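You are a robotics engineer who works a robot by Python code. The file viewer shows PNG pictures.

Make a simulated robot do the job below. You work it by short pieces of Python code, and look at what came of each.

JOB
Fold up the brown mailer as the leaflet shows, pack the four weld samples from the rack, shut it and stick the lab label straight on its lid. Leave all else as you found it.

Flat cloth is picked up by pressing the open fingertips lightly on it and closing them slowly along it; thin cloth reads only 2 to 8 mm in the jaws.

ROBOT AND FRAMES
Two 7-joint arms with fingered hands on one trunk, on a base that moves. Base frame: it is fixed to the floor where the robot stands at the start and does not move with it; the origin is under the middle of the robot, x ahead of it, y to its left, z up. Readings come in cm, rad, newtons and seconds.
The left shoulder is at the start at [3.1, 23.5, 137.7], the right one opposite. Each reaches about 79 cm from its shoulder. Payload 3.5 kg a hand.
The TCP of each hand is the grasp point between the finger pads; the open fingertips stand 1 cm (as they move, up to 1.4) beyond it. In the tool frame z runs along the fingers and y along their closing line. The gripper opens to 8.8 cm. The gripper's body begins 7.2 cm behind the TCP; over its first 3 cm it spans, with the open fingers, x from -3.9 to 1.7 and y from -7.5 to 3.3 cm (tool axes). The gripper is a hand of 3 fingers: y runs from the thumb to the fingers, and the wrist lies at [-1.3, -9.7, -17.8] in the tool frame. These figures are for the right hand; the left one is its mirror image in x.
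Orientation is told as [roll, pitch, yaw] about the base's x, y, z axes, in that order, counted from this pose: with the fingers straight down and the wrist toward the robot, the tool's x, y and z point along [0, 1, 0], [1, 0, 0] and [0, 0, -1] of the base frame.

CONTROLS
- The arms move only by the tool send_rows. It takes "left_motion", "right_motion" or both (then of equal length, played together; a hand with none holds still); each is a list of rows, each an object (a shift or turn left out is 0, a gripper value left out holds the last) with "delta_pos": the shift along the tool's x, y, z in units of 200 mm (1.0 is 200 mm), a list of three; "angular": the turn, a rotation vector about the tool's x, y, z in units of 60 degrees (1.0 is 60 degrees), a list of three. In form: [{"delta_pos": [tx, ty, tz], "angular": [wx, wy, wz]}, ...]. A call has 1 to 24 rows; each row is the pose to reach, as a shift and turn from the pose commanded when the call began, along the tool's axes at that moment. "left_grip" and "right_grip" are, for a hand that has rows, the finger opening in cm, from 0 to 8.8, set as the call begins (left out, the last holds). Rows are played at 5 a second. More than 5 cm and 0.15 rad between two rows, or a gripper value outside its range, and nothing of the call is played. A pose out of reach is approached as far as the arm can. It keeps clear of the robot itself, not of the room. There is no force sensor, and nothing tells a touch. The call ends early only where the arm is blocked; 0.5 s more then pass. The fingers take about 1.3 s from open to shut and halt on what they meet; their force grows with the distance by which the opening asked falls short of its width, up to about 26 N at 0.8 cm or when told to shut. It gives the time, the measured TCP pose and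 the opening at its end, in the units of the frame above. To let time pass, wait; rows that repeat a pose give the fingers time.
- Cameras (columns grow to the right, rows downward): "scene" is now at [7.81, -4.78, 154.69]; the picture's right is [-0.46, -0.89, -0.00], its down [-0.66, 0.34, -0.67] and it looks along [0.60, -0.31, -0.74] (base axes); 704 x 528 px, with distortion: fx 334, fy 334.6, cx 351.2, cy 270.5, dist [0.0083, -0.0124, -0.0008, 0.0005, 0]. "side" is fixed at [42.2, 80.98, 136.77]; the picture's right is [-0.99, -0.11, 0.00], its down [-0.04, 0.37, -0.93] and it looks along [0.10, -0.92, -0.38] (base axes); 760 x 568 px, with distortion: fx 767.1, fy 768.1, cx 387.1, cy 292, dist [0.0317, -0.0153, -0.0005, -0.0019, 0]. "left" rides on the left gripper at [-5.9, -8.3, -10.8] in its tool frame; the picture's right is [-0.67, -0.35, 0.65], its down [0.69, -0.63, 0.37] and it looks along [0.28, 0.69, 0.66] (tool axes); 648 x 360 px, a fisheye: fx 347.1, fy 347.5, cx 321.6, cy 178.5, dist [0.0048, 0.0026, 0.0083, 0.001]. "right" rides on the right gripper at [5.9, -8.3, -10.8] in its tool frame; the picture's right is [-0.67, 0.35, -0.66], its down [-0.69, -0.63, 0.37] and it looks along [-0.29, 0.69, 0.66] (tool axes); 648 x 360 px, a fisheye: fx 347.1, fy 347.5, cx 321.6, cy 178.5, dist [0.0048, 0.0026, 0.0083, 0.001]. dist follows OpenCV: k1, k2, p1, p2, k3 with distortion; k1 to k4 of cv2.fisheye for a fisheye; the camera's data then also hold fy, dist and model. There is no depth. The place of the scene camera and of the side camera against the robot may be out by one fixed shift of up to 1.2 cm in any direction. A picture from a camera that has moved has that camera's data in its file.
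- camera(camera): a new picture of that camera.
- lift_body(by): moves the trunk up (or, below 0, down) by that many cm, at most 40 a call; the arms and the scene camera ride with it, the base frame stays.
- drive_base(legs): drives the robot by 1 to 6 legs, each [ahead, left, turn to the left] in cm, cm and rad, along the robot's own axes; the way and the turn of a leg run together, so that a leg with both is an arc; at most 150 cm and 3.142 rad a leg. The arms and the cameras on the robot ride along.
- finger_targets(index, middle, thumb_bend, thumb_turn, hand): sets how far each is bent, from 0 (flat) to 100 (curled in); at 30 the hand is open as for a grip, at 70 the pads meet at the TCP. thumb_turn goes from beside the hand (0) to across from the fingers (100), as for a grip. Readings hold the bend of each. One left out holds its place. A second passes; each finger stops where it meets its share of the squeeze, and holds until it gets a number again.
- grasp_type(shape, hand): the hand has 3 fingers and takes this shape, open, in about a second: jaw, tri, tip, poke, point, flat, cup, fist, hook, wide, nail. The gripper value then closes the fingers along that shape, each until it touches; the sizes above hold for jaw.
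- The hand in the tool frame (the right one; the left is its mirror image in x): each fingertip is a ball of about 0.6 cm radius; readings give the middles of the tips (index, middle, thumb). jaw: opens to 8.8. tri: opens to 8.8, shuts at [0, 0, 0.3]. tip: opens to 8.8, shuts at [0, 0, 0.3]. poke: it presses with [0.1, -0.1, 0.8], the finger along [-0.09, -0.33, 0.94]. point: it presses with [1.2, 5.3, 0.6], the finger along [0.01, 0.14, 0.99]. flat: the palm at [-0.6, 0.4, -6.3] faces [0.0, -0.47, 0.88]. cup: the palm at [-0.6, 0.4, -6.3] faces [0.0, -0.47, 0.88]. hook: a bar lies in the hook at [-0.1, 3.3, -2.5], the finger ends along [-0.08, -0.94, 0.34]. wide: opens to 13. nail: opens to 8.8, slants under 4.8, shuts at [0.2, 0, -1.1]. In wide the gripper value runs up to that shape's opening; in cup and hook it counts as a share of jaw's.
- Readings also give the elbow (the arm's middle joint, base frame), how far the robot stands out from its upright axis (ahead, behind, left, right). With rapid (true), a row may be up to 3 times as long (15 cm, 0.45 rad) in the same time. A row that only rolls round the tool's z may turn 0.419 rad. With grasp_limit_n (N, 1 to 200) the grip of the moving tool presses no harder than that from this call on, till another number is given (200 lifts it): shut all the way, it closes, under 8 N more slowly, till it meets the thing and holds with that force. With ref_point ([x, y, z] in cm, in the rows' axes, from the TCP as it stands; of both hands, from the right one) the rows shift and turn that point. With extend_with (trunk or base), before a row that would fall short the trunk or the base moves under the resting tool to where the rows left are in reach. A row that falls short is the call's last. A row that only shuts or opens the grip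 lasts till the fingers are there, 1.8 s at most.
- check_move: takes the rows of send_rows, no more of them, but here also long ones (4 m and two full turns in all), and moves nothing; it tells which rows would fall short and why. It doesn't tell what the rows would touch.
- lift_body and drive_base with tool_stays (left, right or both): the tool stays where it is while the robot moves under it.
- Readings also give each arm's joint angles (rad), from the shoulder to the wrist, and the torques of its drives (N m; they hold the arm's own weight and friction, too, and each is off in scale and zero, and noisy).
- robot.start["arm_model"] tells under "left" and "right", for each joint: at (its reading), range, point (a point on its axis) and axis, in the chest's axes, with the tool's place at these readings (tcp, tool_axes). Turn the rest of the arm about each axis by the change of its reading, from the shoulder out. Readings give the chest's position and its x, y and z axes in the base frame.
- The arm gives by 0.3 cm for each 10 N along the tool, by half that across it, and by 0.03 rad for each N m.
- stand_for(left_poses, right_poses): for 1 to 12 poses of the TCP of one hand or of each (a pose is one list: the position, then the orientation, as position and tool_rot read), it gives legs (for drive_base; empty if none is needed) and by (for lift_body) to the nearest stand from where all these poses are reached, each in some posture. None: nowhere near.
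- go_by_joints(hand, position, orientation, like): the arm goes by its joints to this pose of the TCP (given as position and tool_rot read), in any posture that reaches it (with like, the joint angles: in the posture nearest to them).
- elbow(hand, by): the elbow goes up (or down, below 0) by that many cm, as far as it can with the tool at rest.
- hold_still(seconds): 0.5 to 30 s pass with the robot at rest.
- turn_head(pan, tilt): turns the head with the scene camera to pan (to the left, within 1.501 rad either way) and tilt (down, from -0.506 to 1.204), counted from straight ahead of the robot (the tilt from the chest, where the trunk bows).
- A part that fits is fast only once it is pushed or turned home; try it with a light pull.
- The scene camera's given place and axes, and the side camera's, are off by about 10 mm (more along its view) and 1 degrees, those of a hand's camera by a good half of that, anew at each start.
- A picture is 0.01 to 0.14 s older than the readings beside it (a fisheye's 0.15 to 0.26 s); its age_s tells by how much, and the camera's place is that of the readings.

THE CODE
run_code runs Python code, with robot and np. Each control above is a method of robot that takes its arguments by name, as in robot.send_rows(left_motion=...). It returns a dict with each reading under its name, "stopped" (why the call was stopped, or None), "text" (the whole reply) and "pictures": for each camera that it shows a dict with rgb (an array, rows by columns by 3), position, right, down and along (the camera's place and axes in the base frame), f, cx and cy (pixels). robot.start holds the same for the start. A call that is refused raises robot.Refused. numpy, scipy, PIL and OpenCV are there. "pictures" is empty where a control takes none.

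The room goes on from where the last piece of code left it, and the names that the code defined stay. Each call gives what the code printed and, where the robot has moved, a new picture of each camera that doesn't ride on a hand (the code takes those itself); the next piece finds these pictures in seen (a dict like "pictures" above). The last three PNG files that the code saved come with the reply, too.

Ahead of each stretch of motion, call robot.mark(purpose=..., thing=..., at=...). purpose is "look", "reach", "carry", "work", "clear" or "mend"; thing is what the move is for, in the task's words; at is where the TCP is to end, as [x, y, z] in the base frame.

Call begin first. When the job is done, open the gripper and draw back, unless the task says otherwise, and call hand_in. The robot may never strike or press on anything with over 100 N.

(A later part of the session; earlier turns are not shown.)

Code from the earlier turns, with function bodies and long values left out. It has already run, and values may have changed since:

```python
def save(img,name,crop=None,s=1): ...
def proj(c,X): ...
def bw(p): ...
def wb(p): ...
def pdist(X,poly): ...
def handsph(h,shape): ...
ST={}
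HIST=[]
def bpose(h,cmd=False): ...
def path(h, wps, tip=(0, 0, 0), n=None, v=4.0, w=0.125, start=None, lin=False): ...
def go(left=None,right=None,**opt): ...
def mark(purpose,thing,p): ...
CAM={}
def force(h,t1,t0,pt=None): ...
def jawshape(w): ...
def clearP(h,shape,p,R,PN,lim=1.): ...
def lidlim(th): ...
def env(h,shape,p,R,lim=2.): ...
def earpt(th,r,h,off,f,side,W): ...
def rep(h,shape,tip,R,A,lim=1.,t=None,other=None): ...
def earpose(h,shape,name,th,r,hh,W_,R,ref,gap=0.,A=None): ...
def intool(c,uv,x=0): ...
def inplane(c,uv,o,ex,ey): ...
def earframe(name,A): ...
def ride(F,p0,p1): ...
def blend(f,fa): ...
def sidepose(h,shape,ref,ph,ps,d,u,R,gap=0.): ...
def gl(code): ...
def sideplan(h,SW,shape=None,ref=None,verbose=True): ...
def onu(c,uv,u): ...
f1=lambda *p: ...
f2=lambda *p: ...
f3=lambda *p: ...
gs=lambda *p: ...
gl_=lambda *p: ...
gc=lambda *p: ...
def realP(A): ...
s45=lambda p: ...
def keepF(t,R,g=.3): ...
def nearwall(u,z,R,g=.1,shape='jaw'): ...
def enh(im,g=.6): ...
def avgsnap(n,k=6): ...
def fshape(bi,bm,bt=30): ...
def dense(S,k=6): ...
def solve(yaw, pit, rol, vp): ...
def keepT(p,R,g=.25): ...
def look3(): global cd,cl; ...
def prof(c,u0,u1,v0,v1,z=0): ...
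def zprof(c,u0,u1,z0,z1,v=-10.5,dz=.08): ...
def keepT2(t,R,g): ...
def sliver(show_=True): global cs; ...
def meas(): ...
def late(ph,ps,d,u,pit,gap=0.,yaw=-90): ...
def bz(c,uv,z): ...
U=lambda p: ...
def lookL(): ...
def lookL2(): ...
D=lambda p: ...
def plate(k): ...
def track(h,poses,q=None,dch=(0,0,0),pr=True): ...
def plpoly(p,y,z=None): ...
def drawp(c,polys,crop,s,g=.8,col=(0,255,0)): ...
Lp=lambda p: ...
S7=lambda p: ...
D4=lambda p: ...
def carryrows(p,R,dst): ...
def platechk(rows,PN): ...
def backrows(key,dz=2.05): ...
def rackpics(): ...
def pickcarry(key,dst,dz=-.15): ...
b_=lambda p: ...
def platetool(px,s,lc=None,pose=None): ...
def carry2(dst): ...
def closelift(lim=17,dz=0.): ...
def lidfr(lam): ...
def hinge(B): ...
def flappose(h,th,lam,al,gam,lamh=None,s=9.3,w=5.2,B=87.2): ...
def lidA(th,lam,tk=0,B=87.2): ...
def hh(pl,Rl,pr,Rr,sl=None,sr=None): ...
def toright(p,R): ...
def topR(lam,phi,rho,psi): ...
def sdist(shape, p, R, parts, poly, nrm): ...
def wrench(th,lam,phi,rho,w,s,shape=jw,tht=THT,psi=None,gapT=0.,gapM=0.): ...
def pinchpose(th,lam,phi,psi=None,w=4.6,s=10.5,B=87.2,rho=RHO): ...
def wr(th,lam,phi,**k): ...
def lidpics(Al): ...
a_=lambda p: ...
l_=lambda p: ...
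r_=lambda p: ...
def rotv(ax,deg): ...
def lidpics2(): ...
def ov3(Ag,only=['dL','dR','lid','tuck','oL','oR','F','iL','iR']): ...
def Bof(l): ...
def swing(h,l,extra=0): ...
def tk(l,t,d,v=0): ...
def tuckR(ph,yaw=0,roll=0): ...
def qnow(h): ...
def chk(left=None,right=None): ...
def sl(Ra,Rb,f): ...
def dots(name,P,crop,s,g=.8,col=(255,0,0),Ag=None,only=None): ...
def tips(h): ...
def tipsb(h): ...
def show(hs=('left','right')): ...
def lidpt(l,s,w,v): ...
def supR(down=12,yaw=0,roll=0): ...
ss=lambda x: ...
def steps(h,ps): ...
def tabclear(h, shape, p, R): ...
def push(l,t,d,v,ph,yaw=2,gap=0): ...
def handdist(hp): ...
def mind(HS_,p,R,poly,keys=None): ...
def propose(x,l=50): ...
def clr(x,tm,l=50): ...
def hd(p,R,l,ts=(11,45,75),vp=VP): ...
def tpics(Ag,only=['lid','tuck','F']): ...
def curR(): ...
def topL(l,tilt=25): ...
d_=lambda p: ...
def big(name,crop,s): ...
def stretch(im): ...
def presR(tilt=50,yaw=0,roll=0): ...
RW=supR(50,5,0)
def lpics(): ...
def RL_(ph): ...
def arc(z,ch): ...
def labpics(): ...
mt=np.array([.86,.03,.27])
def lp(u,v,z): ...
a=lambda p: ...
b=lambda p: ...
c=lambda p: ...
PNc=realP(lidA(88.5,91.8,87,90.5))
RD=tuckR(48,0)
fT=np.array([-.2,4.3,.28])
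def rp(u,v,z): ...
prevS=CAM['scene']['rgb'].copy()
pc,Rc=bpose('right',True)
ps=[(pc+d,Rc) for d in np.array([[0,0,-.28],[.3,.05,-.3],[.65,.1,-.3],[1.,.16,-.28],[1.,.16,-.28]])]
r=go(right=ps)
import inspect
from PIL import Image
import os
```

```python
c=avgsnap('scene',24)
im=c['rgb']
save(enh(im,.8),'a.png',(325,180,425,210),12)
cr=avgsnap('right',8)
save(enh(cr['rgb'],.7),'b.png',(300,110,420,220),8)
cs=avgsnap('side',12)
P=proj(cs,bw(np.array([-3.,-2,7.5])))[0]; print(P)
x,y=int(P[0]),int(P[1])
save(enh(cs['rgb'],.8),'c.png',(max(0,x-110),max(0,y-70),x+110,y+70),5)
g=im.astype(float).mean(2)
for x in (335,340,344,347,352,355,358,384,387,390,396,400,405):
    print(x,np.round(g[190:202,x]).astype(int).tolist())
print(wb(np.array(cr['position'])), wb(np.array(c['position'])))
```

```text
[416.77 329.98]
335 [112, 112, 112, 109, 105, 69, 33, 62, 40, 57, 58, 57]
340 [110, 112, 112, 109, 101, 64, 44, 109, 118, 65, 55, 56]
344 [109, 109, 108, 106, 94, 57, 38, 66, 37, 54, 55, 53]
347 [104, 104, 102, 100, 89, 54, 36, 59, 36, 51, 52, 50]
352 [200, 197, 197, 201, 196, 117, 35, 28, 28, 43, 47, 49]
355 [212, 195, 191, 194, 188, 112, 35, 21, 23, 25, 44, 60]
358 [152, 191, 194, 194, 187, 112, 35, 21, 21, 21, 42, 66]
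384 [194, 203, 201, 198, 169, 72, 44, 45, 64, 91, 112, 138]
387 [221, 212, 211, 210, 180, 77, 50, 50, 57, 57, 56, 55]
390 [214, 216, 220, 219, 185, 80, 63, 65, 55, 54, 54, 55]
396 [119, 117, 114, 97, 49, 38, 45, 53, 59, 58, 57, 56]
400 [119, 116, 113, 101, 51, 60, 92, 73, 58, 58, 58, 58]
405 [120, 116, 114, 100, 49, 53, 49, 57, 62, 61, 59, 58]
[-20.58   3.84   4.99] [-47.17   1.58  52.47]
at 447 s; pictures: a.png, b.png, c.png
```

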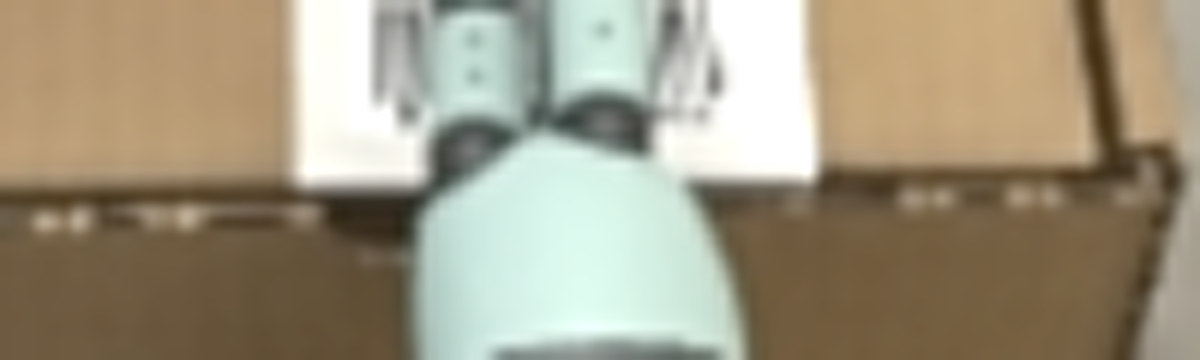

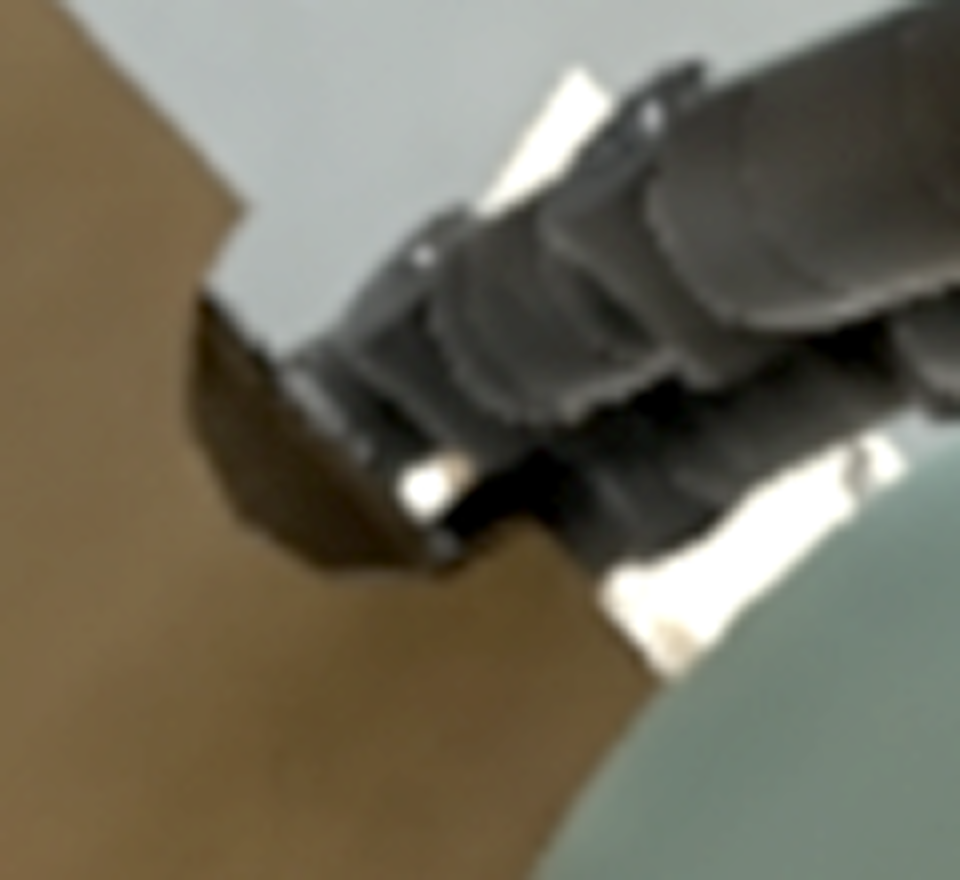

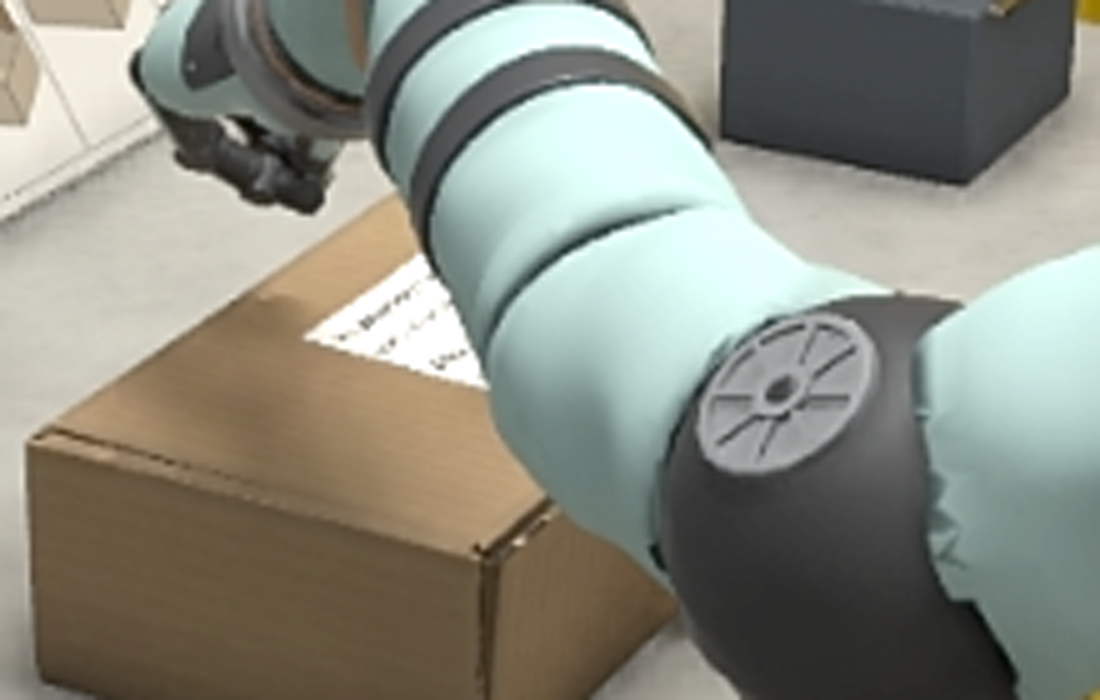

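```python
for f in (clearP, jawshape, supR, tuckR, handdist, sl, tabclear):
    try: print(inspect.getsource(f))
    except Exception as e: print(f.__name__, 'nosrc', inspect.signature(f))
print(type(PNc), list(PNc.keys()) if isinstance(PNc,dict) else len(PNc))
try:
    for k,v in PNc.items(): print(k, np.round(np.array(v[0] if isinstance(v,(tuple,list)) else v,dtype=float),2).tolist() if not isinstance(v,dict) else v.keys())
except Exception as e: print('err',e, str(PNc)[:1500])
print(RW.round(2), RD.round(2), fT, mt)
print(ST['left_torques'] if 'left_torques' in ST else [k for k in ST.keys()])
print([(j['range']) for j in robot.start['arm_model']['left']['joints']] if 'joints' in robot.start['arm_model']['left'] else str(robot.start['arm_model']['left'])[:900])
```

```text
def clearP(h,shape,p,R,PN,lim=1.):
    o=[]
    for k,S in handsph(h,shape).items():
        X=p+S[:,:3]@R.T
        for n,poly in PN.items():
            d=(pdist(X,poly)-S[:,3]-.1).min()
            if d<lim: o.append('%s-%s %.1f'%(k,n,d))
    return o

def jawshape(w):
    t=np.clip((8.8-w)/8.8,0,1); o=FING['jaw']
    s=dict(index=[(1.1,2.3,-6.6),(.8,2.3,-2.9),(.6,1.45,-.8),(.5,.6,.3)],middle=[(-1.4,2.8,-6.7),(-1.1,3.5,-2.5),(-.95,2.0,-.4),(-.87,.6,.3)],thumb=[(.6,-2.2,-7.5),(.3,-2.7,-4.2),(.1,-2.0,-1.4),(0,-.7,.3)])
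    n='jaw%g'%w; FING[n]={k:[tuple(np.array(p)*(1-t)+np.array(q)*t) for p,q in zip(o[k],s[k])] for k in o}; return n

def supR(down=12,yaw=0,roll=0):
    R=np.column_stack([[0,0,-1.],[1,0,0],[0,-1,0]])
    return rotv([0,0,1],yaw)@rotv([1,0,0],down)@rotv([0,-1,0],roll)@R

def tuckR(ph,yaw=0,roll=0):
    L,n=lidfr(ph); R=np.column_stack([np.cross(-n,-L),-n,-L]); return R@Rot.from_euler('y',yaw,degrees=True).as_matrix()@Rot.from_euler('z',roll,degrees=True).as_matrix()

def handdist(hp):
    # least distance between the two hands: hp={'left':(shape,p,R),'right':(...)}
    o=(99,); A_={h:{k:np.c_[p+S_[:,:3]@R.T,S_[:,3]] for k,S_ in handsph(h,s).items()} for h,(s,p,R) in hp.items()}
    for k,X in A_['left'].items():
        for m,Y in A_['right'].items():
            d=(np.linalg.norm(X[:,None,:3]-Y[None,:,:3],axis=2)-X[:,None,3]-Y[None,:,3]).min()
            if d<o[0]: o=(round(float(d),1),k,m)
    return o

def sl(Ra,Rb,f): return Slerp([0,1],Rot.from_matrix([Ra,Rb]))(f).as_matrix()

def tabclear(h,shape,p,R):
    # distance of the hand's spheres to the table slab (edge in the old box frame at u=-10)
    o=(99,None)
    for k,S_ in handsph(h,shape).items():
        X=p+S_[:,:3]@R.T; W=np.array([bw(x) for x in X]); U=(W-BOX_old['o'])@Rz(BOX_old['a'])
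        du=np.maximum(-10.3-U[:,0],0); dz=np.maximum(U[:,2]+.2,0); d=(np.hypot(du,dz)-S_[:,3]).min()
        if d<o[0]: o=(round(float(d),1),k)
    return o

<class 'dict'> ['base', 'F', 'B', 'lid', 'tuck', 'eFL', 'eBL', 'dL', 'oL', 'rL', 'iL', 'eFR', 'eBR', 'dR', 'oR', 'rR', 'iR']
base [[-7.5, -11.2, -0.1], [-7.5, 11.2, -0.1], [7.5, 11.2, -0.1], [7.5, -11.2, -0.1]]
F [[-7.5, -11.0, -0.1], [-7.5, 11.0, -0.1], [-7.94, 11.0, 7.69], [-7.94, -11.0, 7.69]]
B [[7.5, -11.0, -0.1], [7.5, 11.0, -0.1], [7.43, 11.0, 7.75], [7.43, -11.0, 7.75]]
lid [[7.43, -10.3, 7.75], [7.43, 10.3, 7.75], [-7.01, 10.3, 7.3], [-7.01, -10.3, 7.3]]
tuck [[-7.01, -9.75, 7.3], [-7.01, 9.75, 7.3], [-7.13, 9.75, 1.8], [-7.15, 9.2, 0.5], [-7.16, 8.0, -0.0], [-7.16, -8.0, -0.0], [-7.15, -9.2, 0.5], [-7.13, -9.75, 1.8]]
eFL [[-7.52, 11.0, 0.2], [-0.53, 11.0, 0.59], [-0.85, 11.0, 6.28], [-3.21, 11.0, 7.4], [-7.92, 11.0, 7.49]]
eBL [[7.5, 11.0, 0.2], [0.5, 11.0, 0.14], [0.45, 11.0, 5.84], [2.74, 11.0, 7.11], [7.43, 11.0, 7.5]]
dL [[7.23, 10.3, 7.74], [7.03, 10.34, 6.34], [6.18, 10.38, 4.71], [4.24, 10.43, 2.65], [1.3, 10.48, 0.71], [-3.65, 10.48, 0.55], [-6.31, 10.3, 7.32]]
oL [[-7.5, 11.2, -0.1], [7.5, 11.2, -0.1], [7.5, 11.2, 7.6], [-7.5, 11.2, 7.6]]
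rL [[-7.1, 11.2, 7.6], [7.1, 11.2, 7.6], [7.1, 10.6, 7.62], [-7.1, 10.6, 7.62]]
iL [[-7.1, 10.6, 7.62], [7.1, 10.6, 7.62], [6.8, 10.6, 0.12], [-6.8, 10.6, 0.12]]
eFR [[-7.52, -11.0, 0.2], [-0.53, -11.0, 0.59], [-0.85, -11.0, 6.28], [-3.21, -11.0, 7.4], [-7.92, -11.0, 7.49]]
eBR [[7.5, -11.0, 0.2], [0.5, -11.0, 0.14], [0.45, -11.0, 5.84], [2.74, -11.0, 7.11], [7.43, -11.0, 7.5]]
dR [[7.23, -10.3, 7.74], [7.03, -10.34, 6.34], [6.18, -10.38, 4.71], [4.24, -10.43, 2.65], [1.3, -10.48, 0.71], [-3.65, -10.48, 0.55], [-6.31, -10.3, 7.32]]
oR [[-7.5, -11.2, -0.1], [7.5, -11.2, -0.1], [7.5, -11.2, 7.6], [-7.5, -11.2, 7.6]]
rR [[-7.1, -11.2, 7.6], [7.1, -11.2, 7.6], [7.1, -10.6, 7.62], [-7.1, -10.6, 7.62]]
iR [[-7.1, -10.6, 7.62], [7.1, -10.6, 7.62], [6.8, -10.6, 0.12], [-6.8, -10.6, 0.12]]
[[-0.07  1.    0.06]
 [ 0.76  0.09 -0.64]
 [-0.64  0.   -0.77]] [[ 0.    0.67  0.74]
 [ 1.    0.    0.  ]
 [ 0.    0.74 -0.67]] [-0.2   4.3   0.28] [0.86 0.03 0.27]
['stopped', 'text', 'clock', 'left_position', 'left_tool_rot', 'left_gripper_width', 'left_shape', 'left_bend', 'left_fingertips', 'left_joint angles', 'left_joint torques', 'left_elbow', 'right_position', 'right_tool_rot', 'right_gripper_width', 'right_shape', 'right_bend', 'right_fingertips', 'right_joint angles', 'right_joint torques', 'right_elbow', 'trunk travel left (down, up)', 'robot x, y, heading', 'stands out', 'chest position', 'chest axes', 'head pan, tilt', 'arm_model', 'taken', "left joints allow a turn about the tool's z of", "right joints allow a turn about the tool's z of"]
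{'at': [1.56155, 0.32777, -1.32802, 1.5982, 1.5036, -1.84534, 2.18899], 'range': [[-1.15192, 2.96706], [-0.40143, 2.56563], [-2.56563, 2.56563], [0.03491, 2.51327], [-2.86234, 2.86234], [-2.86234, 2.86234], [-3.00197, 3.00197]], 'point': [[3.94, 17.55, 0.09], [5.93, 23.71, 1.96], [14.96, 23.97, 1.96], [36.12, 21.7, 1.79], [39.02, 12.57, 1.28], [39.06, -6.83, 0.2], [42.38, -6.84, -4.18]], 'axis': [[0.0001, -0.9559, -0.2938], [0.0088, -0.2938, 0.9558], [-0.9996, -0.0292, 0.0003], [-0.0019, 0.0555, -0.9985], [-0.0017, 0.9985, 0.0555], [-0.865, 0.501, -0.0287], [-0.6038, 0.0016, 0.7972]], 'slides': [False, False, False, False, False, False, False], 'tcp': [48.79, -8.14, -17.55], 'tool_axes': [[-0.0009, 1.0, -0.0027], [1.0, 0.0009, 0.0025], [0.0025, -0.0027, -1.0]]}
at 447 s; pictures: none, as the robot has not moved
```

```python
sh0=jawshape(0)
PB={k:PNc[k] for k in ('B','lid')}
def contact_u(R,v,z):
    for u in np.arange(12,7,-.05):
        o=clearP('left',sh0,np.array([u,v,z]),R,PB,0.0)
        if o: return u,o
res=[]
for down,yaw,roll in [(50,5,0),(50,-10,0),(50,-25,0),(40,-10,0),(40,-20,0),(35,-15,0),(50,-10,-20),(50,-10,20),(30,-20,0),(40,-15,20),(40,-15,-20)]:
    R=supR(down,yaw,roll)
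    for z in (6.6,7.0):
        u,o=contact_u(R,-1.5,z)
        p=np.array([u,-1.5,z])
        # which sphere touches
        best=(9,)
        for k,S_ in handsph('left',sh0).items():
            X=p+S_[:,:3]@R.T; d=pdist(X,PNc['B'])-S_[:,3]-.1; i=d.argmin()
            if d[i]<best[0]: best=(round(d[i],2),k,X[i].round(1).tolist(),round(S_[i,3],2))
        print(down,yaw,roll,z,round(u,2),best,clearP('left',sh0,p,R,PB,.8))
    ps=path('left',[(np.array([u+1,-1,10.5]),R,4),(p,R,3)])
    print('   ',len(ps),chk(left=ps))
```

```text
50 5 0 6.6 10.35 (np.float64(-0.02), 'thumb', [8.2, -0.7, 8.0], np.float64(0.72)) ['thumb-B -0.0', 'thumb-lid -0.0']
50 5 0 7.0 10.15 (np.float64(-0.04), 'thumb', [8.1, -0.9, 8.1], np.float64(0.7)) ['thumb-B -0.0', 'thumb-lid -0.0']
    4 every row is in reach
50 -10 0 6.6 10.05 (np.float64(-0.04), 'thumb', [8.2, -0.1, 8.0], np.float64(0.72)) ['thumb-B -0.0', 'thumb-lid -0.0']
50 -10 0 7.0 9.95 (np.float64(-0.01), 'thumb', [8.1, -0.3, 8.1], np.float64(0.7)) ['thumb-B -0.0', 'thumb-lid -0.0']
    4 left hand would fall short: row 3, 4 (row 3: the arm is stretched; short by 1.4 cm and 0.052 rad; the last pose is in reach with the trunk moved by -10.0 cm; with extend_with the robot looks for a place from which the rows are in reach)
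50 -25 0 6.6 9.65 (np.float64(-0.05), 'thumb', [8.2, 0.1, 7.7], np.float64(0.7)) ['thumb-B -0.0', 'thumb-lid -0.0']
50 -25 0 7.0 9.55 (np.float64(-0.04), 'thumb', [8.1, 0.1, 8.1], np.float64(0.7)) ['thumb-B -0.0', 'thumb-lid -0.0']
    6 left hand would fall short: row 3, 4, 5, 6 (row 3: the arm is stretched; short by 0.3 cm and 0.035 rad; the last pose is in reach with the trunk moved by -15.0 cm; with extend_with the robot looks for a place from which the rows are in reach)
40 -10 0 6.6 10.1 (np.float64(-0.0), 'thumb', [8.2, 0.3, 8.0], np.float64(0.74)) ['thumb-B -0.0', 'thumb-lid -0.0']
40 -10 0 7.0 9.95 (np.float64(-0.04), 'thumb', [8.2, -0.2, 8.0], np.float64(0.7)) ['thumb-B -0.0', 'thumb-lid -0.0']
    4 left hand would fall short: row 3, 4 (row 3: the arm is stretched; short by 1.4 cm and 0.087 rad; the last pose is in reach with the trunk moved by -10.0 cm; with extend_with the robot looks for a place from which the rows are in reach)
40 -20 0 6.6 9.75 (np.float64(-0.03), 'thumb', [8.2, 0.4, 7.8], np.float64(0.72)) ['thumb-B -0.0', 'thumb-lid -0.0']
40 -20 0 7.0 9.7 (np.float64(-0.03), 'thumb', [8.2, 0.1, 8.0], np.float64(0.7)) ['thumb-B -0.0', 'thumb-lid -0.0']
    6 left hand would fall short: row 3, 4, 5, 6 (row 3: the arm is stretched; short by 0.3 cm and 0.035 rad; the last pose is in reach with the trunk moved by -15.0 cm; with extend_with the robot looks for a place from which the rows are in reach)
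35 -15 0 6.6 9.9 (np.float64(-0.04), 'thumb', [8.2, 0.6, 7.9], np.float64(0.74)) ['thumb-B -0.0', 'thumb-lid -0.0']
35 -15 0 7.0 9.85 (np.float64(-0.02), 'thumb', [8.2, 0.1, 7.9], np.float64(0.7)) ['thumb-B -0.0', 'thumb-lid -0.0']
    5 left hand would fall short: row 3, 4, 5 (row 3: the arm is stretched; short by 0.8 cm and 0.07 rad; the last pose is in reach with the trunk moved by -15.0 cm; with extend_with the robot looks for a place from which the rows are in reach)
50 -10 -20 6.6 9.85 (np.float64(-0.02), 'thumb', [8.1, -0.9, 8.2], np.float64(0.7)) ['thumb-B -0.0', 'thumb-lid -0.0']
50 -10 -20 7.0 9.55 (np.float64(-0.03), 'thumb', [8.1, -1.1, 8.1], np.float64(0.67)) ['thumb-B -0.0', 'thumb-lid -0.0']
    4 left hand would fall short: row 3, 4 (row 3: the arm is stretched; short by 1.2 cm and 0.035 rad; the last pose is in reach with the trunk moved by -10.0 cm; with extend_with the robot looks for a place from which the rows are in reach)
50 -10 20 6.6 10.0 (np.float64(-0.04), 'thumb', [8.2, 0.8, 8.0], np.float64(0.77)) ['thumb-B -0.0', 'thumb-lid -0.0']
50 -10 20 7.0 9.9 (np.float64(-0.03), 'thumb', [8.2, 0.4, 7.9], np.float64(0.72)) ['thumb-B -0.0', 'thumb-lid -0.0']
    6 left hand would fall short: row 4, 5, 6 (row 4: the arm is stretched; short by 0.7 cm and 0.087 rad; the last pose is in reach with the trunk moved by -15.0 cm; with extend_with the robot looks for a place from which the rows are in reach)
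30 -20 0 6.6 9.7 (np.float64(-0.03), 'thumb', [8.2, 0.8, 7.7], np.float64(0.74)) ['flange-B 0.3', 'flange-lid 0.5', 'thumb-B -0.0', 'thumb-lid -0.0']
30 -20 0 7.0 9.7 (np.float64(-0.01), 'thumb', [8.2, 0.3, 7.8], np.float64(0.7)) ['flange-B 0.6', 'thumb-B -0.0', 'thumb-lid -0.0']
    6 left hand would fall short: row 3, 4, 5, 6 (row 3: the arm is stretched; short by 0.4 cm and 0.035 rad; the last pose is in reach with the trunk moved by -15.0 cm; with extend_with the robot looks for a place from which the rows are in reach)
40 -15 20 6.6 9.85 (np.float64(-0.0), 'thumb', [8.3, 1.4, 7.8], np.float64(0.79)) ['flange-B 0.6', 'flange-lid 0.7', 'thumb-B -0.0', 'thumb-lid -0.0']
40 -15 20 7.0 9.75 (np.float64(-0.02), 'thumb', [8.2, 0.9, 7.8], np.float64(0.74)) ['thumb-B -0.0', 'thumb-lid -0.0']
    7 left hand would fall short: row 4, 5, 6, 7 (row 4: the arm is stretched; short by 0.6 cm and 0.07 rad; the last pose is in reach with the trunk moved by -15.0 cm; with extend_with the robot looks for a place from which the rows are in reach)
40 -15 -20 6.6 9.75 (np.float64(-0.03), 'thumb', [8.1, -0.5, 8.1], np.float64(0.7)) ['thumb-B -0.0', 'thumb-lid -0.0']
40 -15 -20 7.0 9.5 (np.float64(-0.01), 'thumb', [8.0, -0.6, 8.3], np.float64(0.69)) ['thumb-B -0.0', 'thumb-lid -0.0']
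    4 left hand would fall short: row 3, 4 (row 3: the arm is stretched; short by 1.5 cm and 0.087 rad; the last pose is in reach with the trunk moved by -10.0 cm; with extend_with the robot looks for a place from which the rows are in reach)
at 447 s; pictures: scene, side
```

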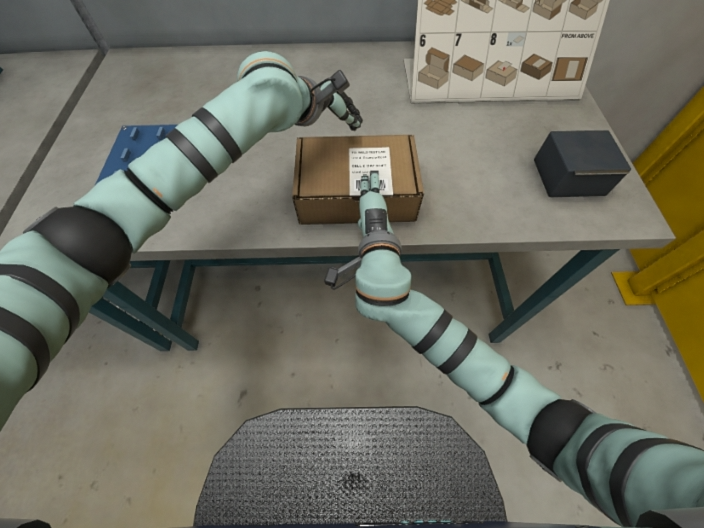

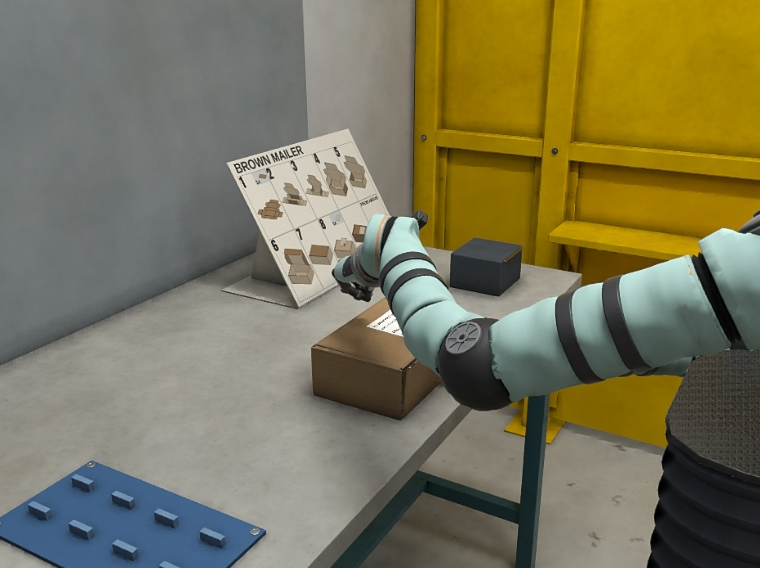

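```python
pc,Rc=bpose('right',True); tc=pc+Rc@fT; print('cmd tip',tc.round(2))
RD2=tuckR(36,0)
def rq(u,v,z,R=None):
    R=RD2 if R is None else R
    return (np.array([u,v,z])-R@fT,R)
L=[(np.array([7.6,-.6,12.2]),RW),(np.array([10.2,-1.2,10.4]),RW),(np.array([11.1,-1.5,8.2]),RW),(np.array([11.0,-1.5,6.7]),RW),(np.array([10.55,-1.5,6.5]),RW),(np.array([10.2,-1.5,6.5]),RW)]
Rr=[rq(*tc,R=sl(Rc,RD2,f)) for f in (.15,.35,.55,.75,.9,1.)]
print(steps('left',L),steps('right',Rr))
for p,R in L: print(clearP('left',sh0,p,R,PNc,.8))
for p,R in Rr[-1:]+[rq(tc[0]+2.2,tc[1],tc[2]+.2)]: print(clearP('right',jawshape(7.5),p+[0,0,.4],R,PNc,1.5),tabclear('right',jawshape(7.5),p,R))
print(chk(L,Rr))
print(handdist({'left':(sh0,*L[-1]),'right':(jawshape(7.5),*Rr[-1])}))
```

```text
cmd tip [-3.8  -2.1   7.56]
[(3.0, 0.01), (3.2, 0.0), (2.4, 0.0), (1.5, 0.0), (0.5, 0.0), (0.4, 0.0)] [(0.1, 0.031), (0.2, 0.042), (0.2, 0.042), (0.2, 0.042), (0.1, 0.031), (0.1, 0.021)]
[]
[]
[]
['thumb-B 0.6', 'thumb-lid 0.6']
['thumb-B 0.1', 'thumb-lid 0.1']
['thumb-B -0.2', 'thumb-lid -0.2']
['index-lid -0.1', 'middle-lid -0.1'] (2.2, 'thumb')
['index-lid 0.0', 'middle-lid -0.0', 'thumb-F 0.3', 'thumb-tuck 0.9'] (2.4, 'thumb')
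every row is in reach
(8.0, 'cam', 'middle')
at 447 s; pictures: scene, side
```

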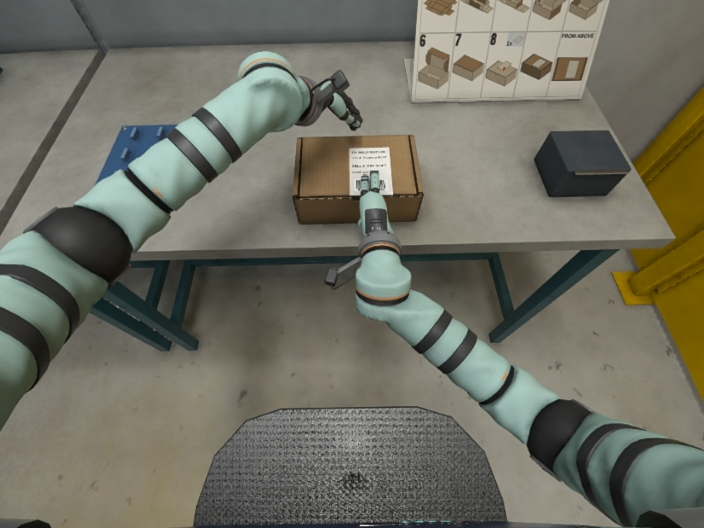

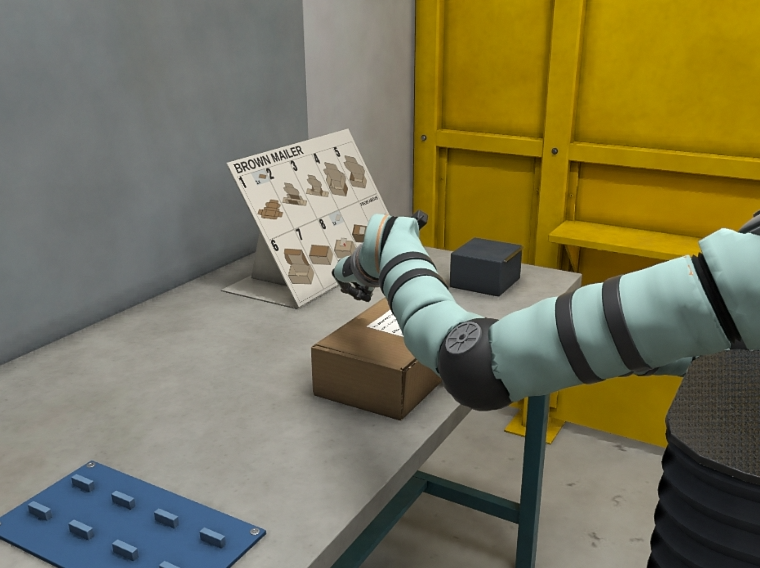

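```python
mark('mend','lab label: steady the mailer from behind',L[-1][0])
go(left=L,right=Rr)
show(); tR0=ST['right_joint torques']; tL0=ST['left_joint torques']
labpics()
```

```text
left wide tcp [10.25 -1.61  6.65] err [ 0.05 -0.11  0.15] 0.005 w 0.01 bend [70.0, 73.0, 70.0, 100.0]
   tips [[10.87, -2.12, 6.76], [9.97, -0.98, 5.97], [10.23, -1.6, 6.55]] tool [[-0.5, 0.57, 0.28], [0.94, -0.22, 0.1], [0.07, -0.02, 0.07]]
   q [1.253, 0.162, -0.724, 0.564, 1.19, -0.637, 0.894] elbow [-26.4  21.8  24.8]
right jaw tcp [-7.53 -1.92  5.63] err [-0.08 -0.02  0.37] 0.014 w 7.86 bend [35.0, 35.0, 34.0, 98.0]
   tips [[-3.75, -1.43, 7.98], [-3.82, -2.8, 7.99], [-10.91, -1.9, 2.71]] tool [[0.49, 4.43, 0.38], [-0.88, 4.38, 0.33], [0.02, -4.46, 0.31]]
   q [0.435, 0.19, -0.721, 1.808, -0.33, -1.279, 1.386] elbow [-43.7 -24.9   7.8]
at 449 s; pictures: scene, side, a.png, b.png, c.png
```

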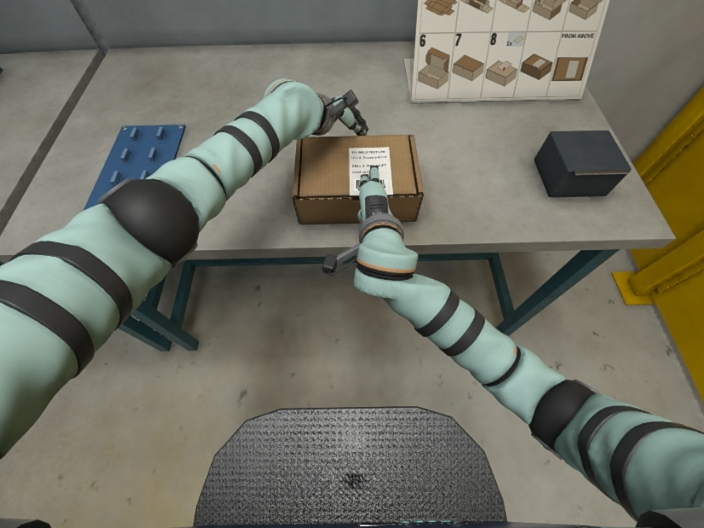

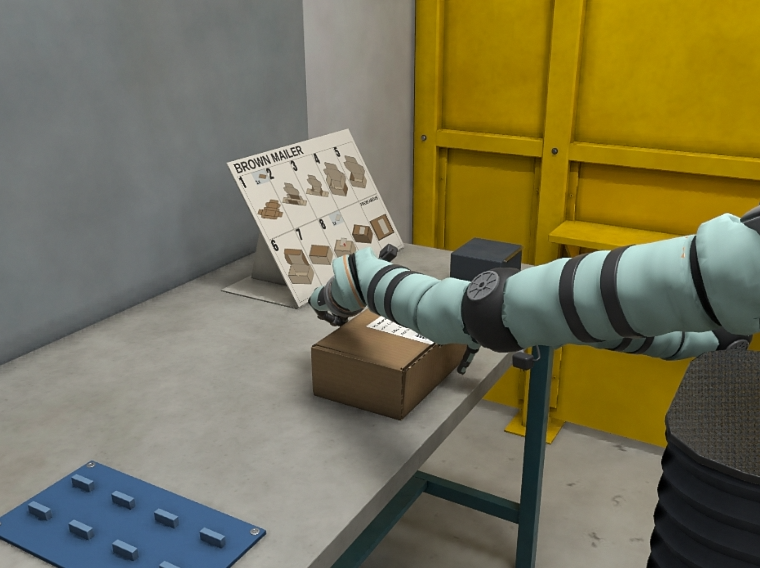

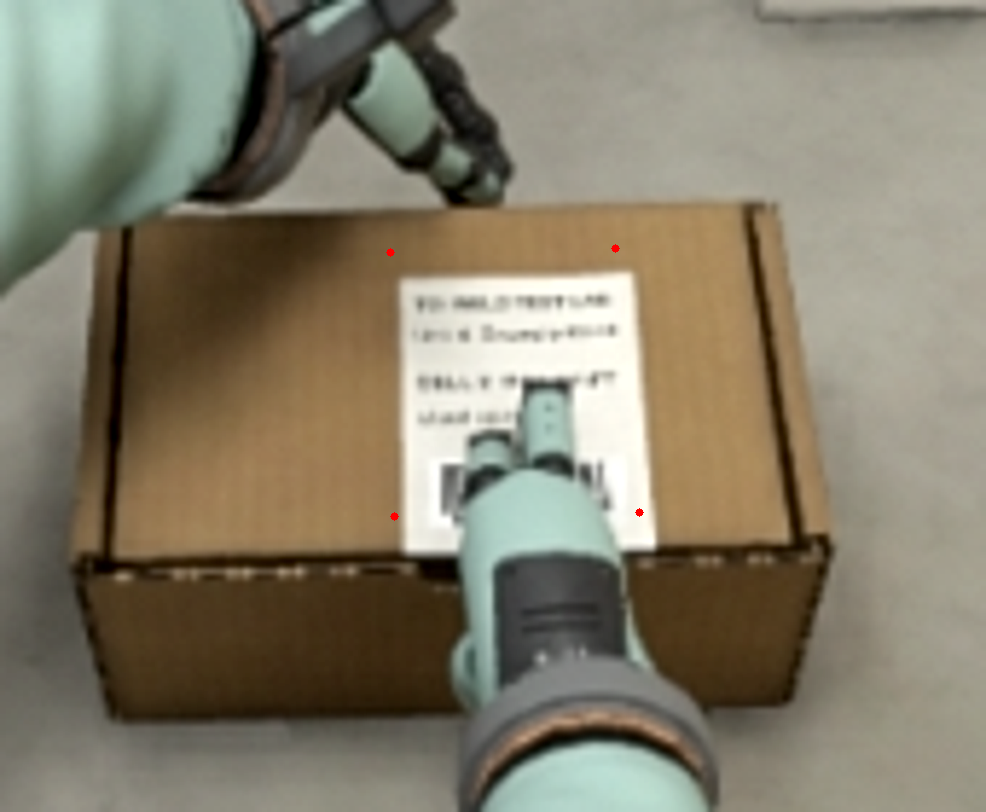

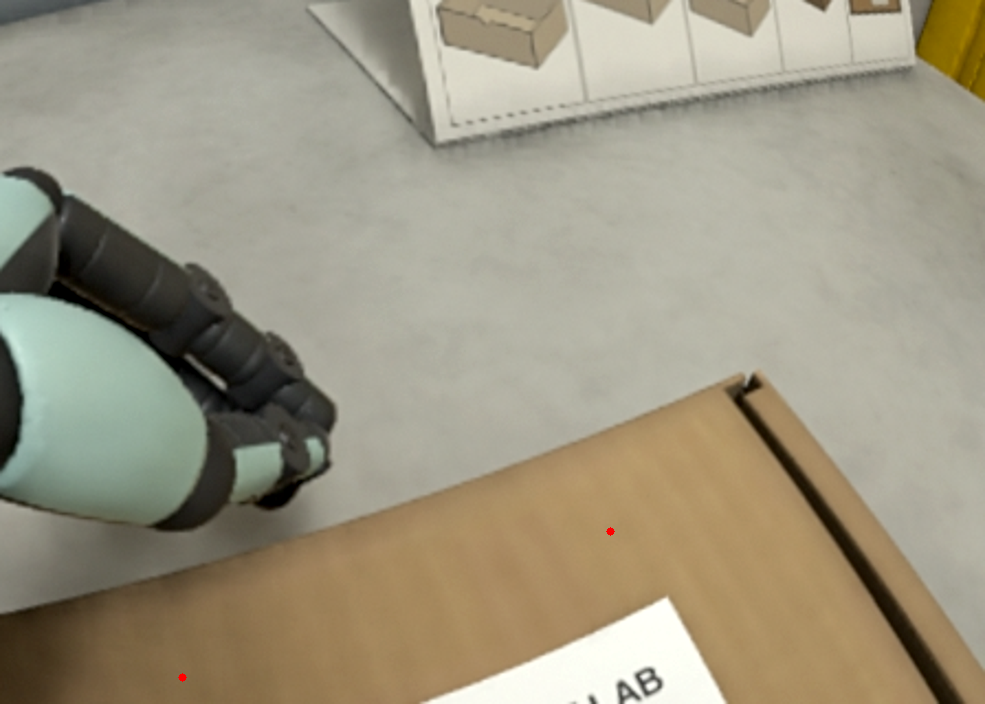

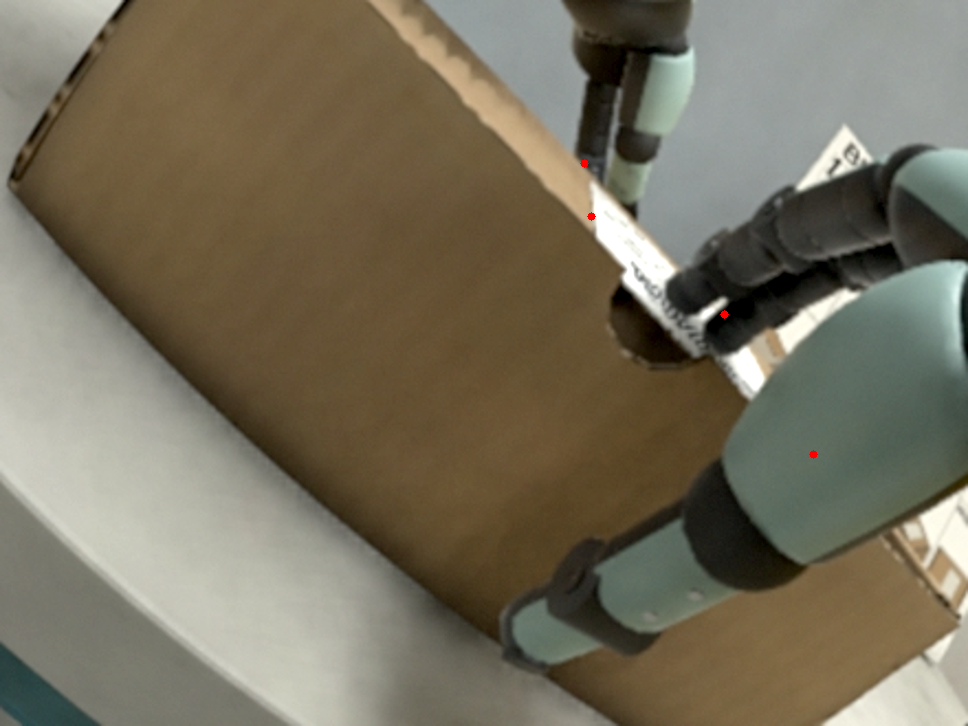

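```python
Lu=[9.8,9.5,9.4,9.35,9.3,9.25,9.2,9.2,9.2]
L=[(np.array([u,-1.5,6.5]),RW) for u in Lu]
Rw=[(-3.8,7.35),(-3.8,7.1),(-3.7,6.9),(-3.5,6.85),(-3.25,6.85),(-3.0,6.86),(-2.75,6.87),(-2.5,6.88),(-2.3,6.88)]
Rr=[rq(u,-2.15,z) for u,z in Rw]
mark('mend','lab label: rub it firmly toward the hinge',Rr[-1][0])
go(left=L,right=Rr)
show(); print('F right',force('right',ST['right_joint torques'],tR0).round(1),'F left',force('left',ST['left_joint torques'],tL0).round(1))
labpics()
```

```text
left wide tcp [ 8.98 -1.41  6.93] err [-0.22  0.09  0.43] 0.005 w 0.01 bend [68.0, 73.0, 70.0, 100.0]
   tips [[9.75, -1.98, 6.93], [8.86, -0.83, 6.25], [9.16, -1.44, 6.85]] tool [[-0.49, 0.72, 0.41], [0.88, -0.07, 0.14], [0.02, 0.18, 0.09]]
   q [1.206, 0.204, -0.745, 0.695, 1.117, -0.677, 1.019] elbow [-26.8  23.4  23.4]
right jaw tcp [-6.17 -1.87  5.65] err [-0.23  0.08  1.07] 0.036 w 7.78 bend [36.0, 36.0, 34.0, 98.0]
   tips [[-2.57, -1.46, 7.91], [-2.52, -2.75, 8.09], [-9.41, -1.86, 2.64]] tool [[0.41, 4.23, 0.44], [-0.88, 4.38, 0.33], [0.02, -4.4, 0.38]]
   q [0.463, 0.188, -0.714, 1.754, -0.36, -1.236, 1.405] elbow [-42.6 -24.7   8.5]
F right [-11.3  -2.9  12.8] F left [ 8.7 -1.7 -0.2]
at 452 s; pictures: scene, side, a.png, b.png, c.png
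```

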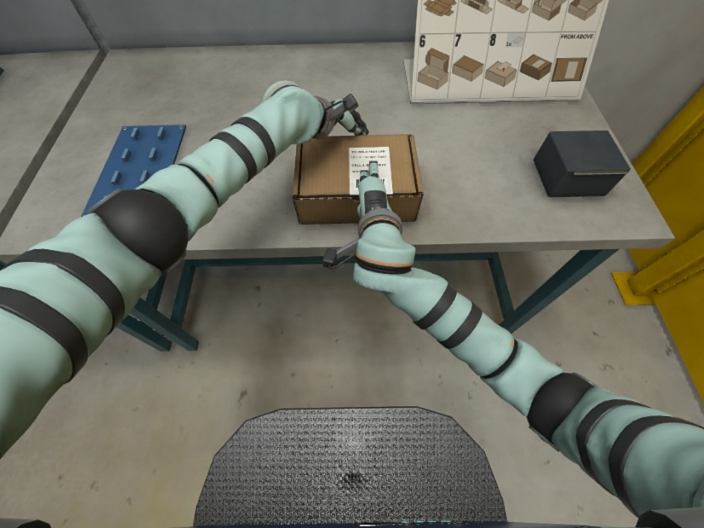

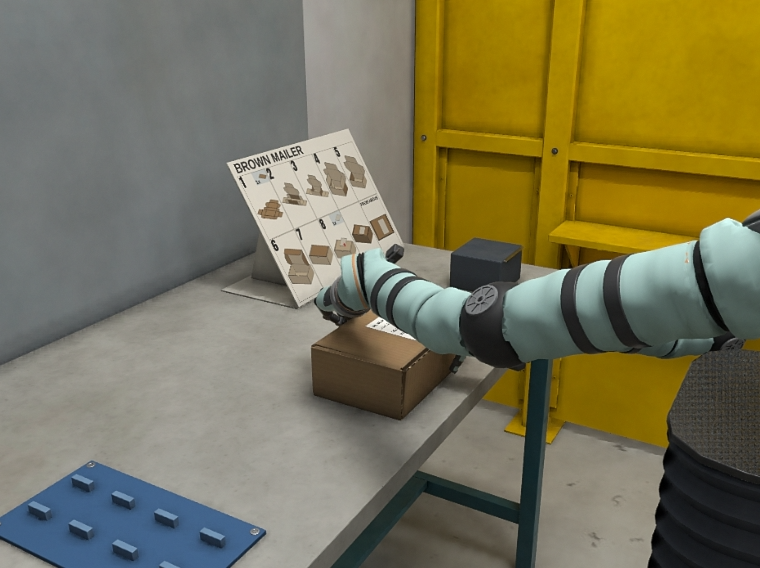

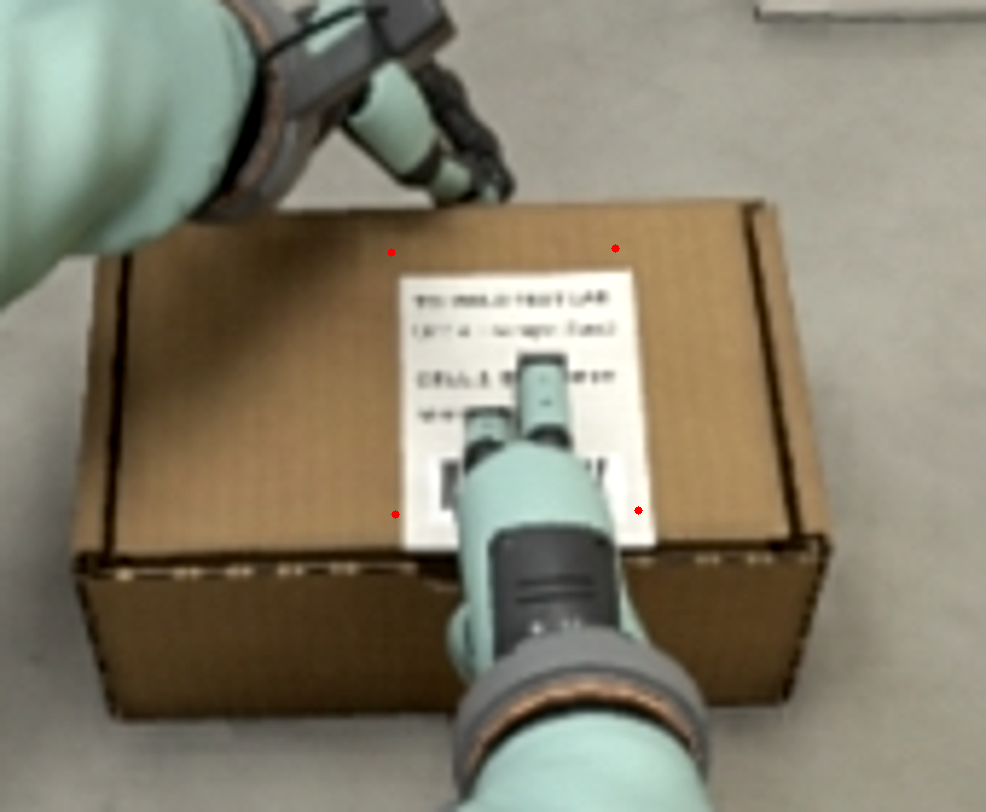

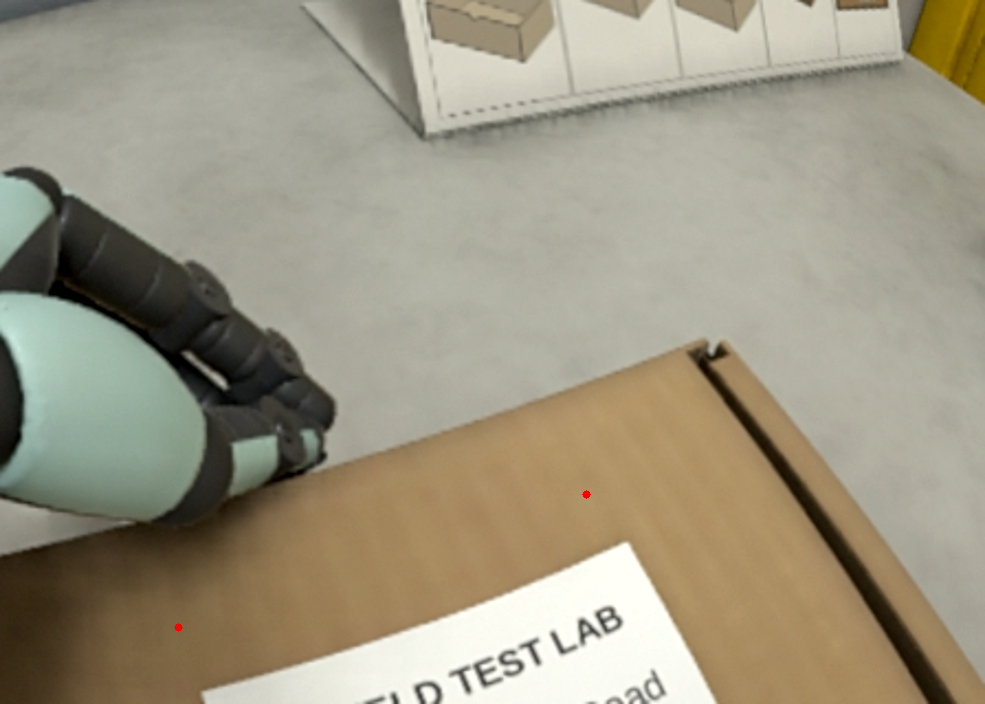

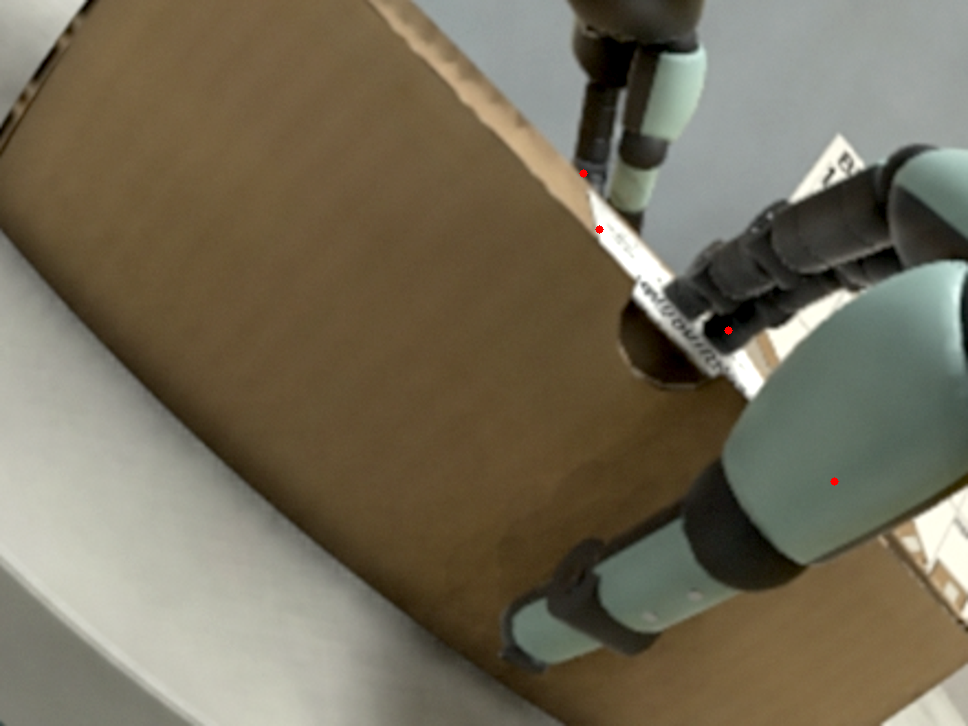

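```python
L=[(np.array([9.2,-1.5,6.5]),RW),(np.array([9.5,-1.5,6.6]),RW),(np.array([10.4,-1.5,8.0]),RW),(np.array([9.6,-1.8,10.6]),RW),(np.array([6.6,-2.3,11.6]),RW),lp(3.3,-2.4,10.3),lp(2.2,-2.4,9.2),lp(2.1,-2.4,8.4),lp(2.1,-2.4,7.95),lp(2.1,-2.4,7.85)]
Rw=[(-2.6,7.45),(-2.9,8.2),(-3.7,8.8),(-4.7,9.0),(-5.4,8.8),(-5.6,8.4),(-5.6,8.0),(-5.6,7.6),(-5.6,7.3),(-5.6,7.2)]
Rr=[rq(u,-2.3,z) for u,z in Rw]
print(steps('left',L),steps('right',Rr))
for (p,R),(q,Q) in zip(L,Rr): print(clearP('left',sh0,p,R,PNc,.6),clearP('right',jawshape(7.5),q,Q,PNc,.6),tabclear('right',jawshape(7.5),q,Q),handdist({'left':(sh0,p,R),'right':(jawshape(7.5),q,Q)}))
print(chk(L,Rr))
```

```text
[(0.0, 0.0), (0.3, 0.0), (1.7, 0.0), (2.7, 0.0), (3.2, 0.0), (3.4, 0.0), (1.6, 0.0), (0.8, 0.0), (0.5, 0.0), (0.1, 0.0)] [(0.7, 0.0), (0.8, 0.0), (1.0, 0.0), (1.0, 0.0), (0.7, 0.0), (0.4, 0.0), (0.4, 0.0), (0.4, 0.0), (0.3, 0.0), (0.1, 0.0)]
['thumb-B -0.7', 'thumb-lid -0.7'] ['index-lid -0.6', 'middle-lid -0.7'] (2.1, 'thumb') (7.1, 'cam', 'middle')
['thumb-B -0.8', 'thumb-lid -0.8'] ['index-lid 0.1', 'middle-lid 0.1'] (2.8, 'thumb') (6.8, 'cam', 'middle')
[] [] (3.4, 'thumb') (8.3, 'cam', 'middle')
[] [] (3.6, 'thumb') (10.3, 'cam', 'middle')
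[] [] (3.4, 'thumb') (9.0, 'thumb', 'middle')
[] ['index-lid 0.4', 'middle-lid 0.4'] (3.0, 'thumb') (6.0, 'thumb', 'middle')
[] ['index-lid 0.0', 'middle-lid -0.0'] (2.6, 'thumb') (4.7, 'thumb', 'middle')
['middle-lid 0.1'] ['index-lid -0.4', 'index-tuck 0.5', 'middle-lid -0.4'] (2.2, 'thumb') (4.5, 'thumb', 'middle')
['index-lid 0.5', 'middle-lid -0.4', 'thumb-lid 0.2'] ['index-F 0.6', 'index-lid -0.7', 'index-tuck 0.3', 'middle-lid -0.7'] (1.9, 'thumb') (4.5, 'thumb', 'middle')
['index-lid 0.4', 'middle-lid -0.5', 'thumb-lid 0.1'] ['index-F 0.5', 'index-lid -0.6', 'index-tuck 0.2', 'middle-lid -0.6'] (1.8, 'thumb') (4.5, 'thumb', 'middle')
every row is in reach
at 452 s; pictures: scene, side
```

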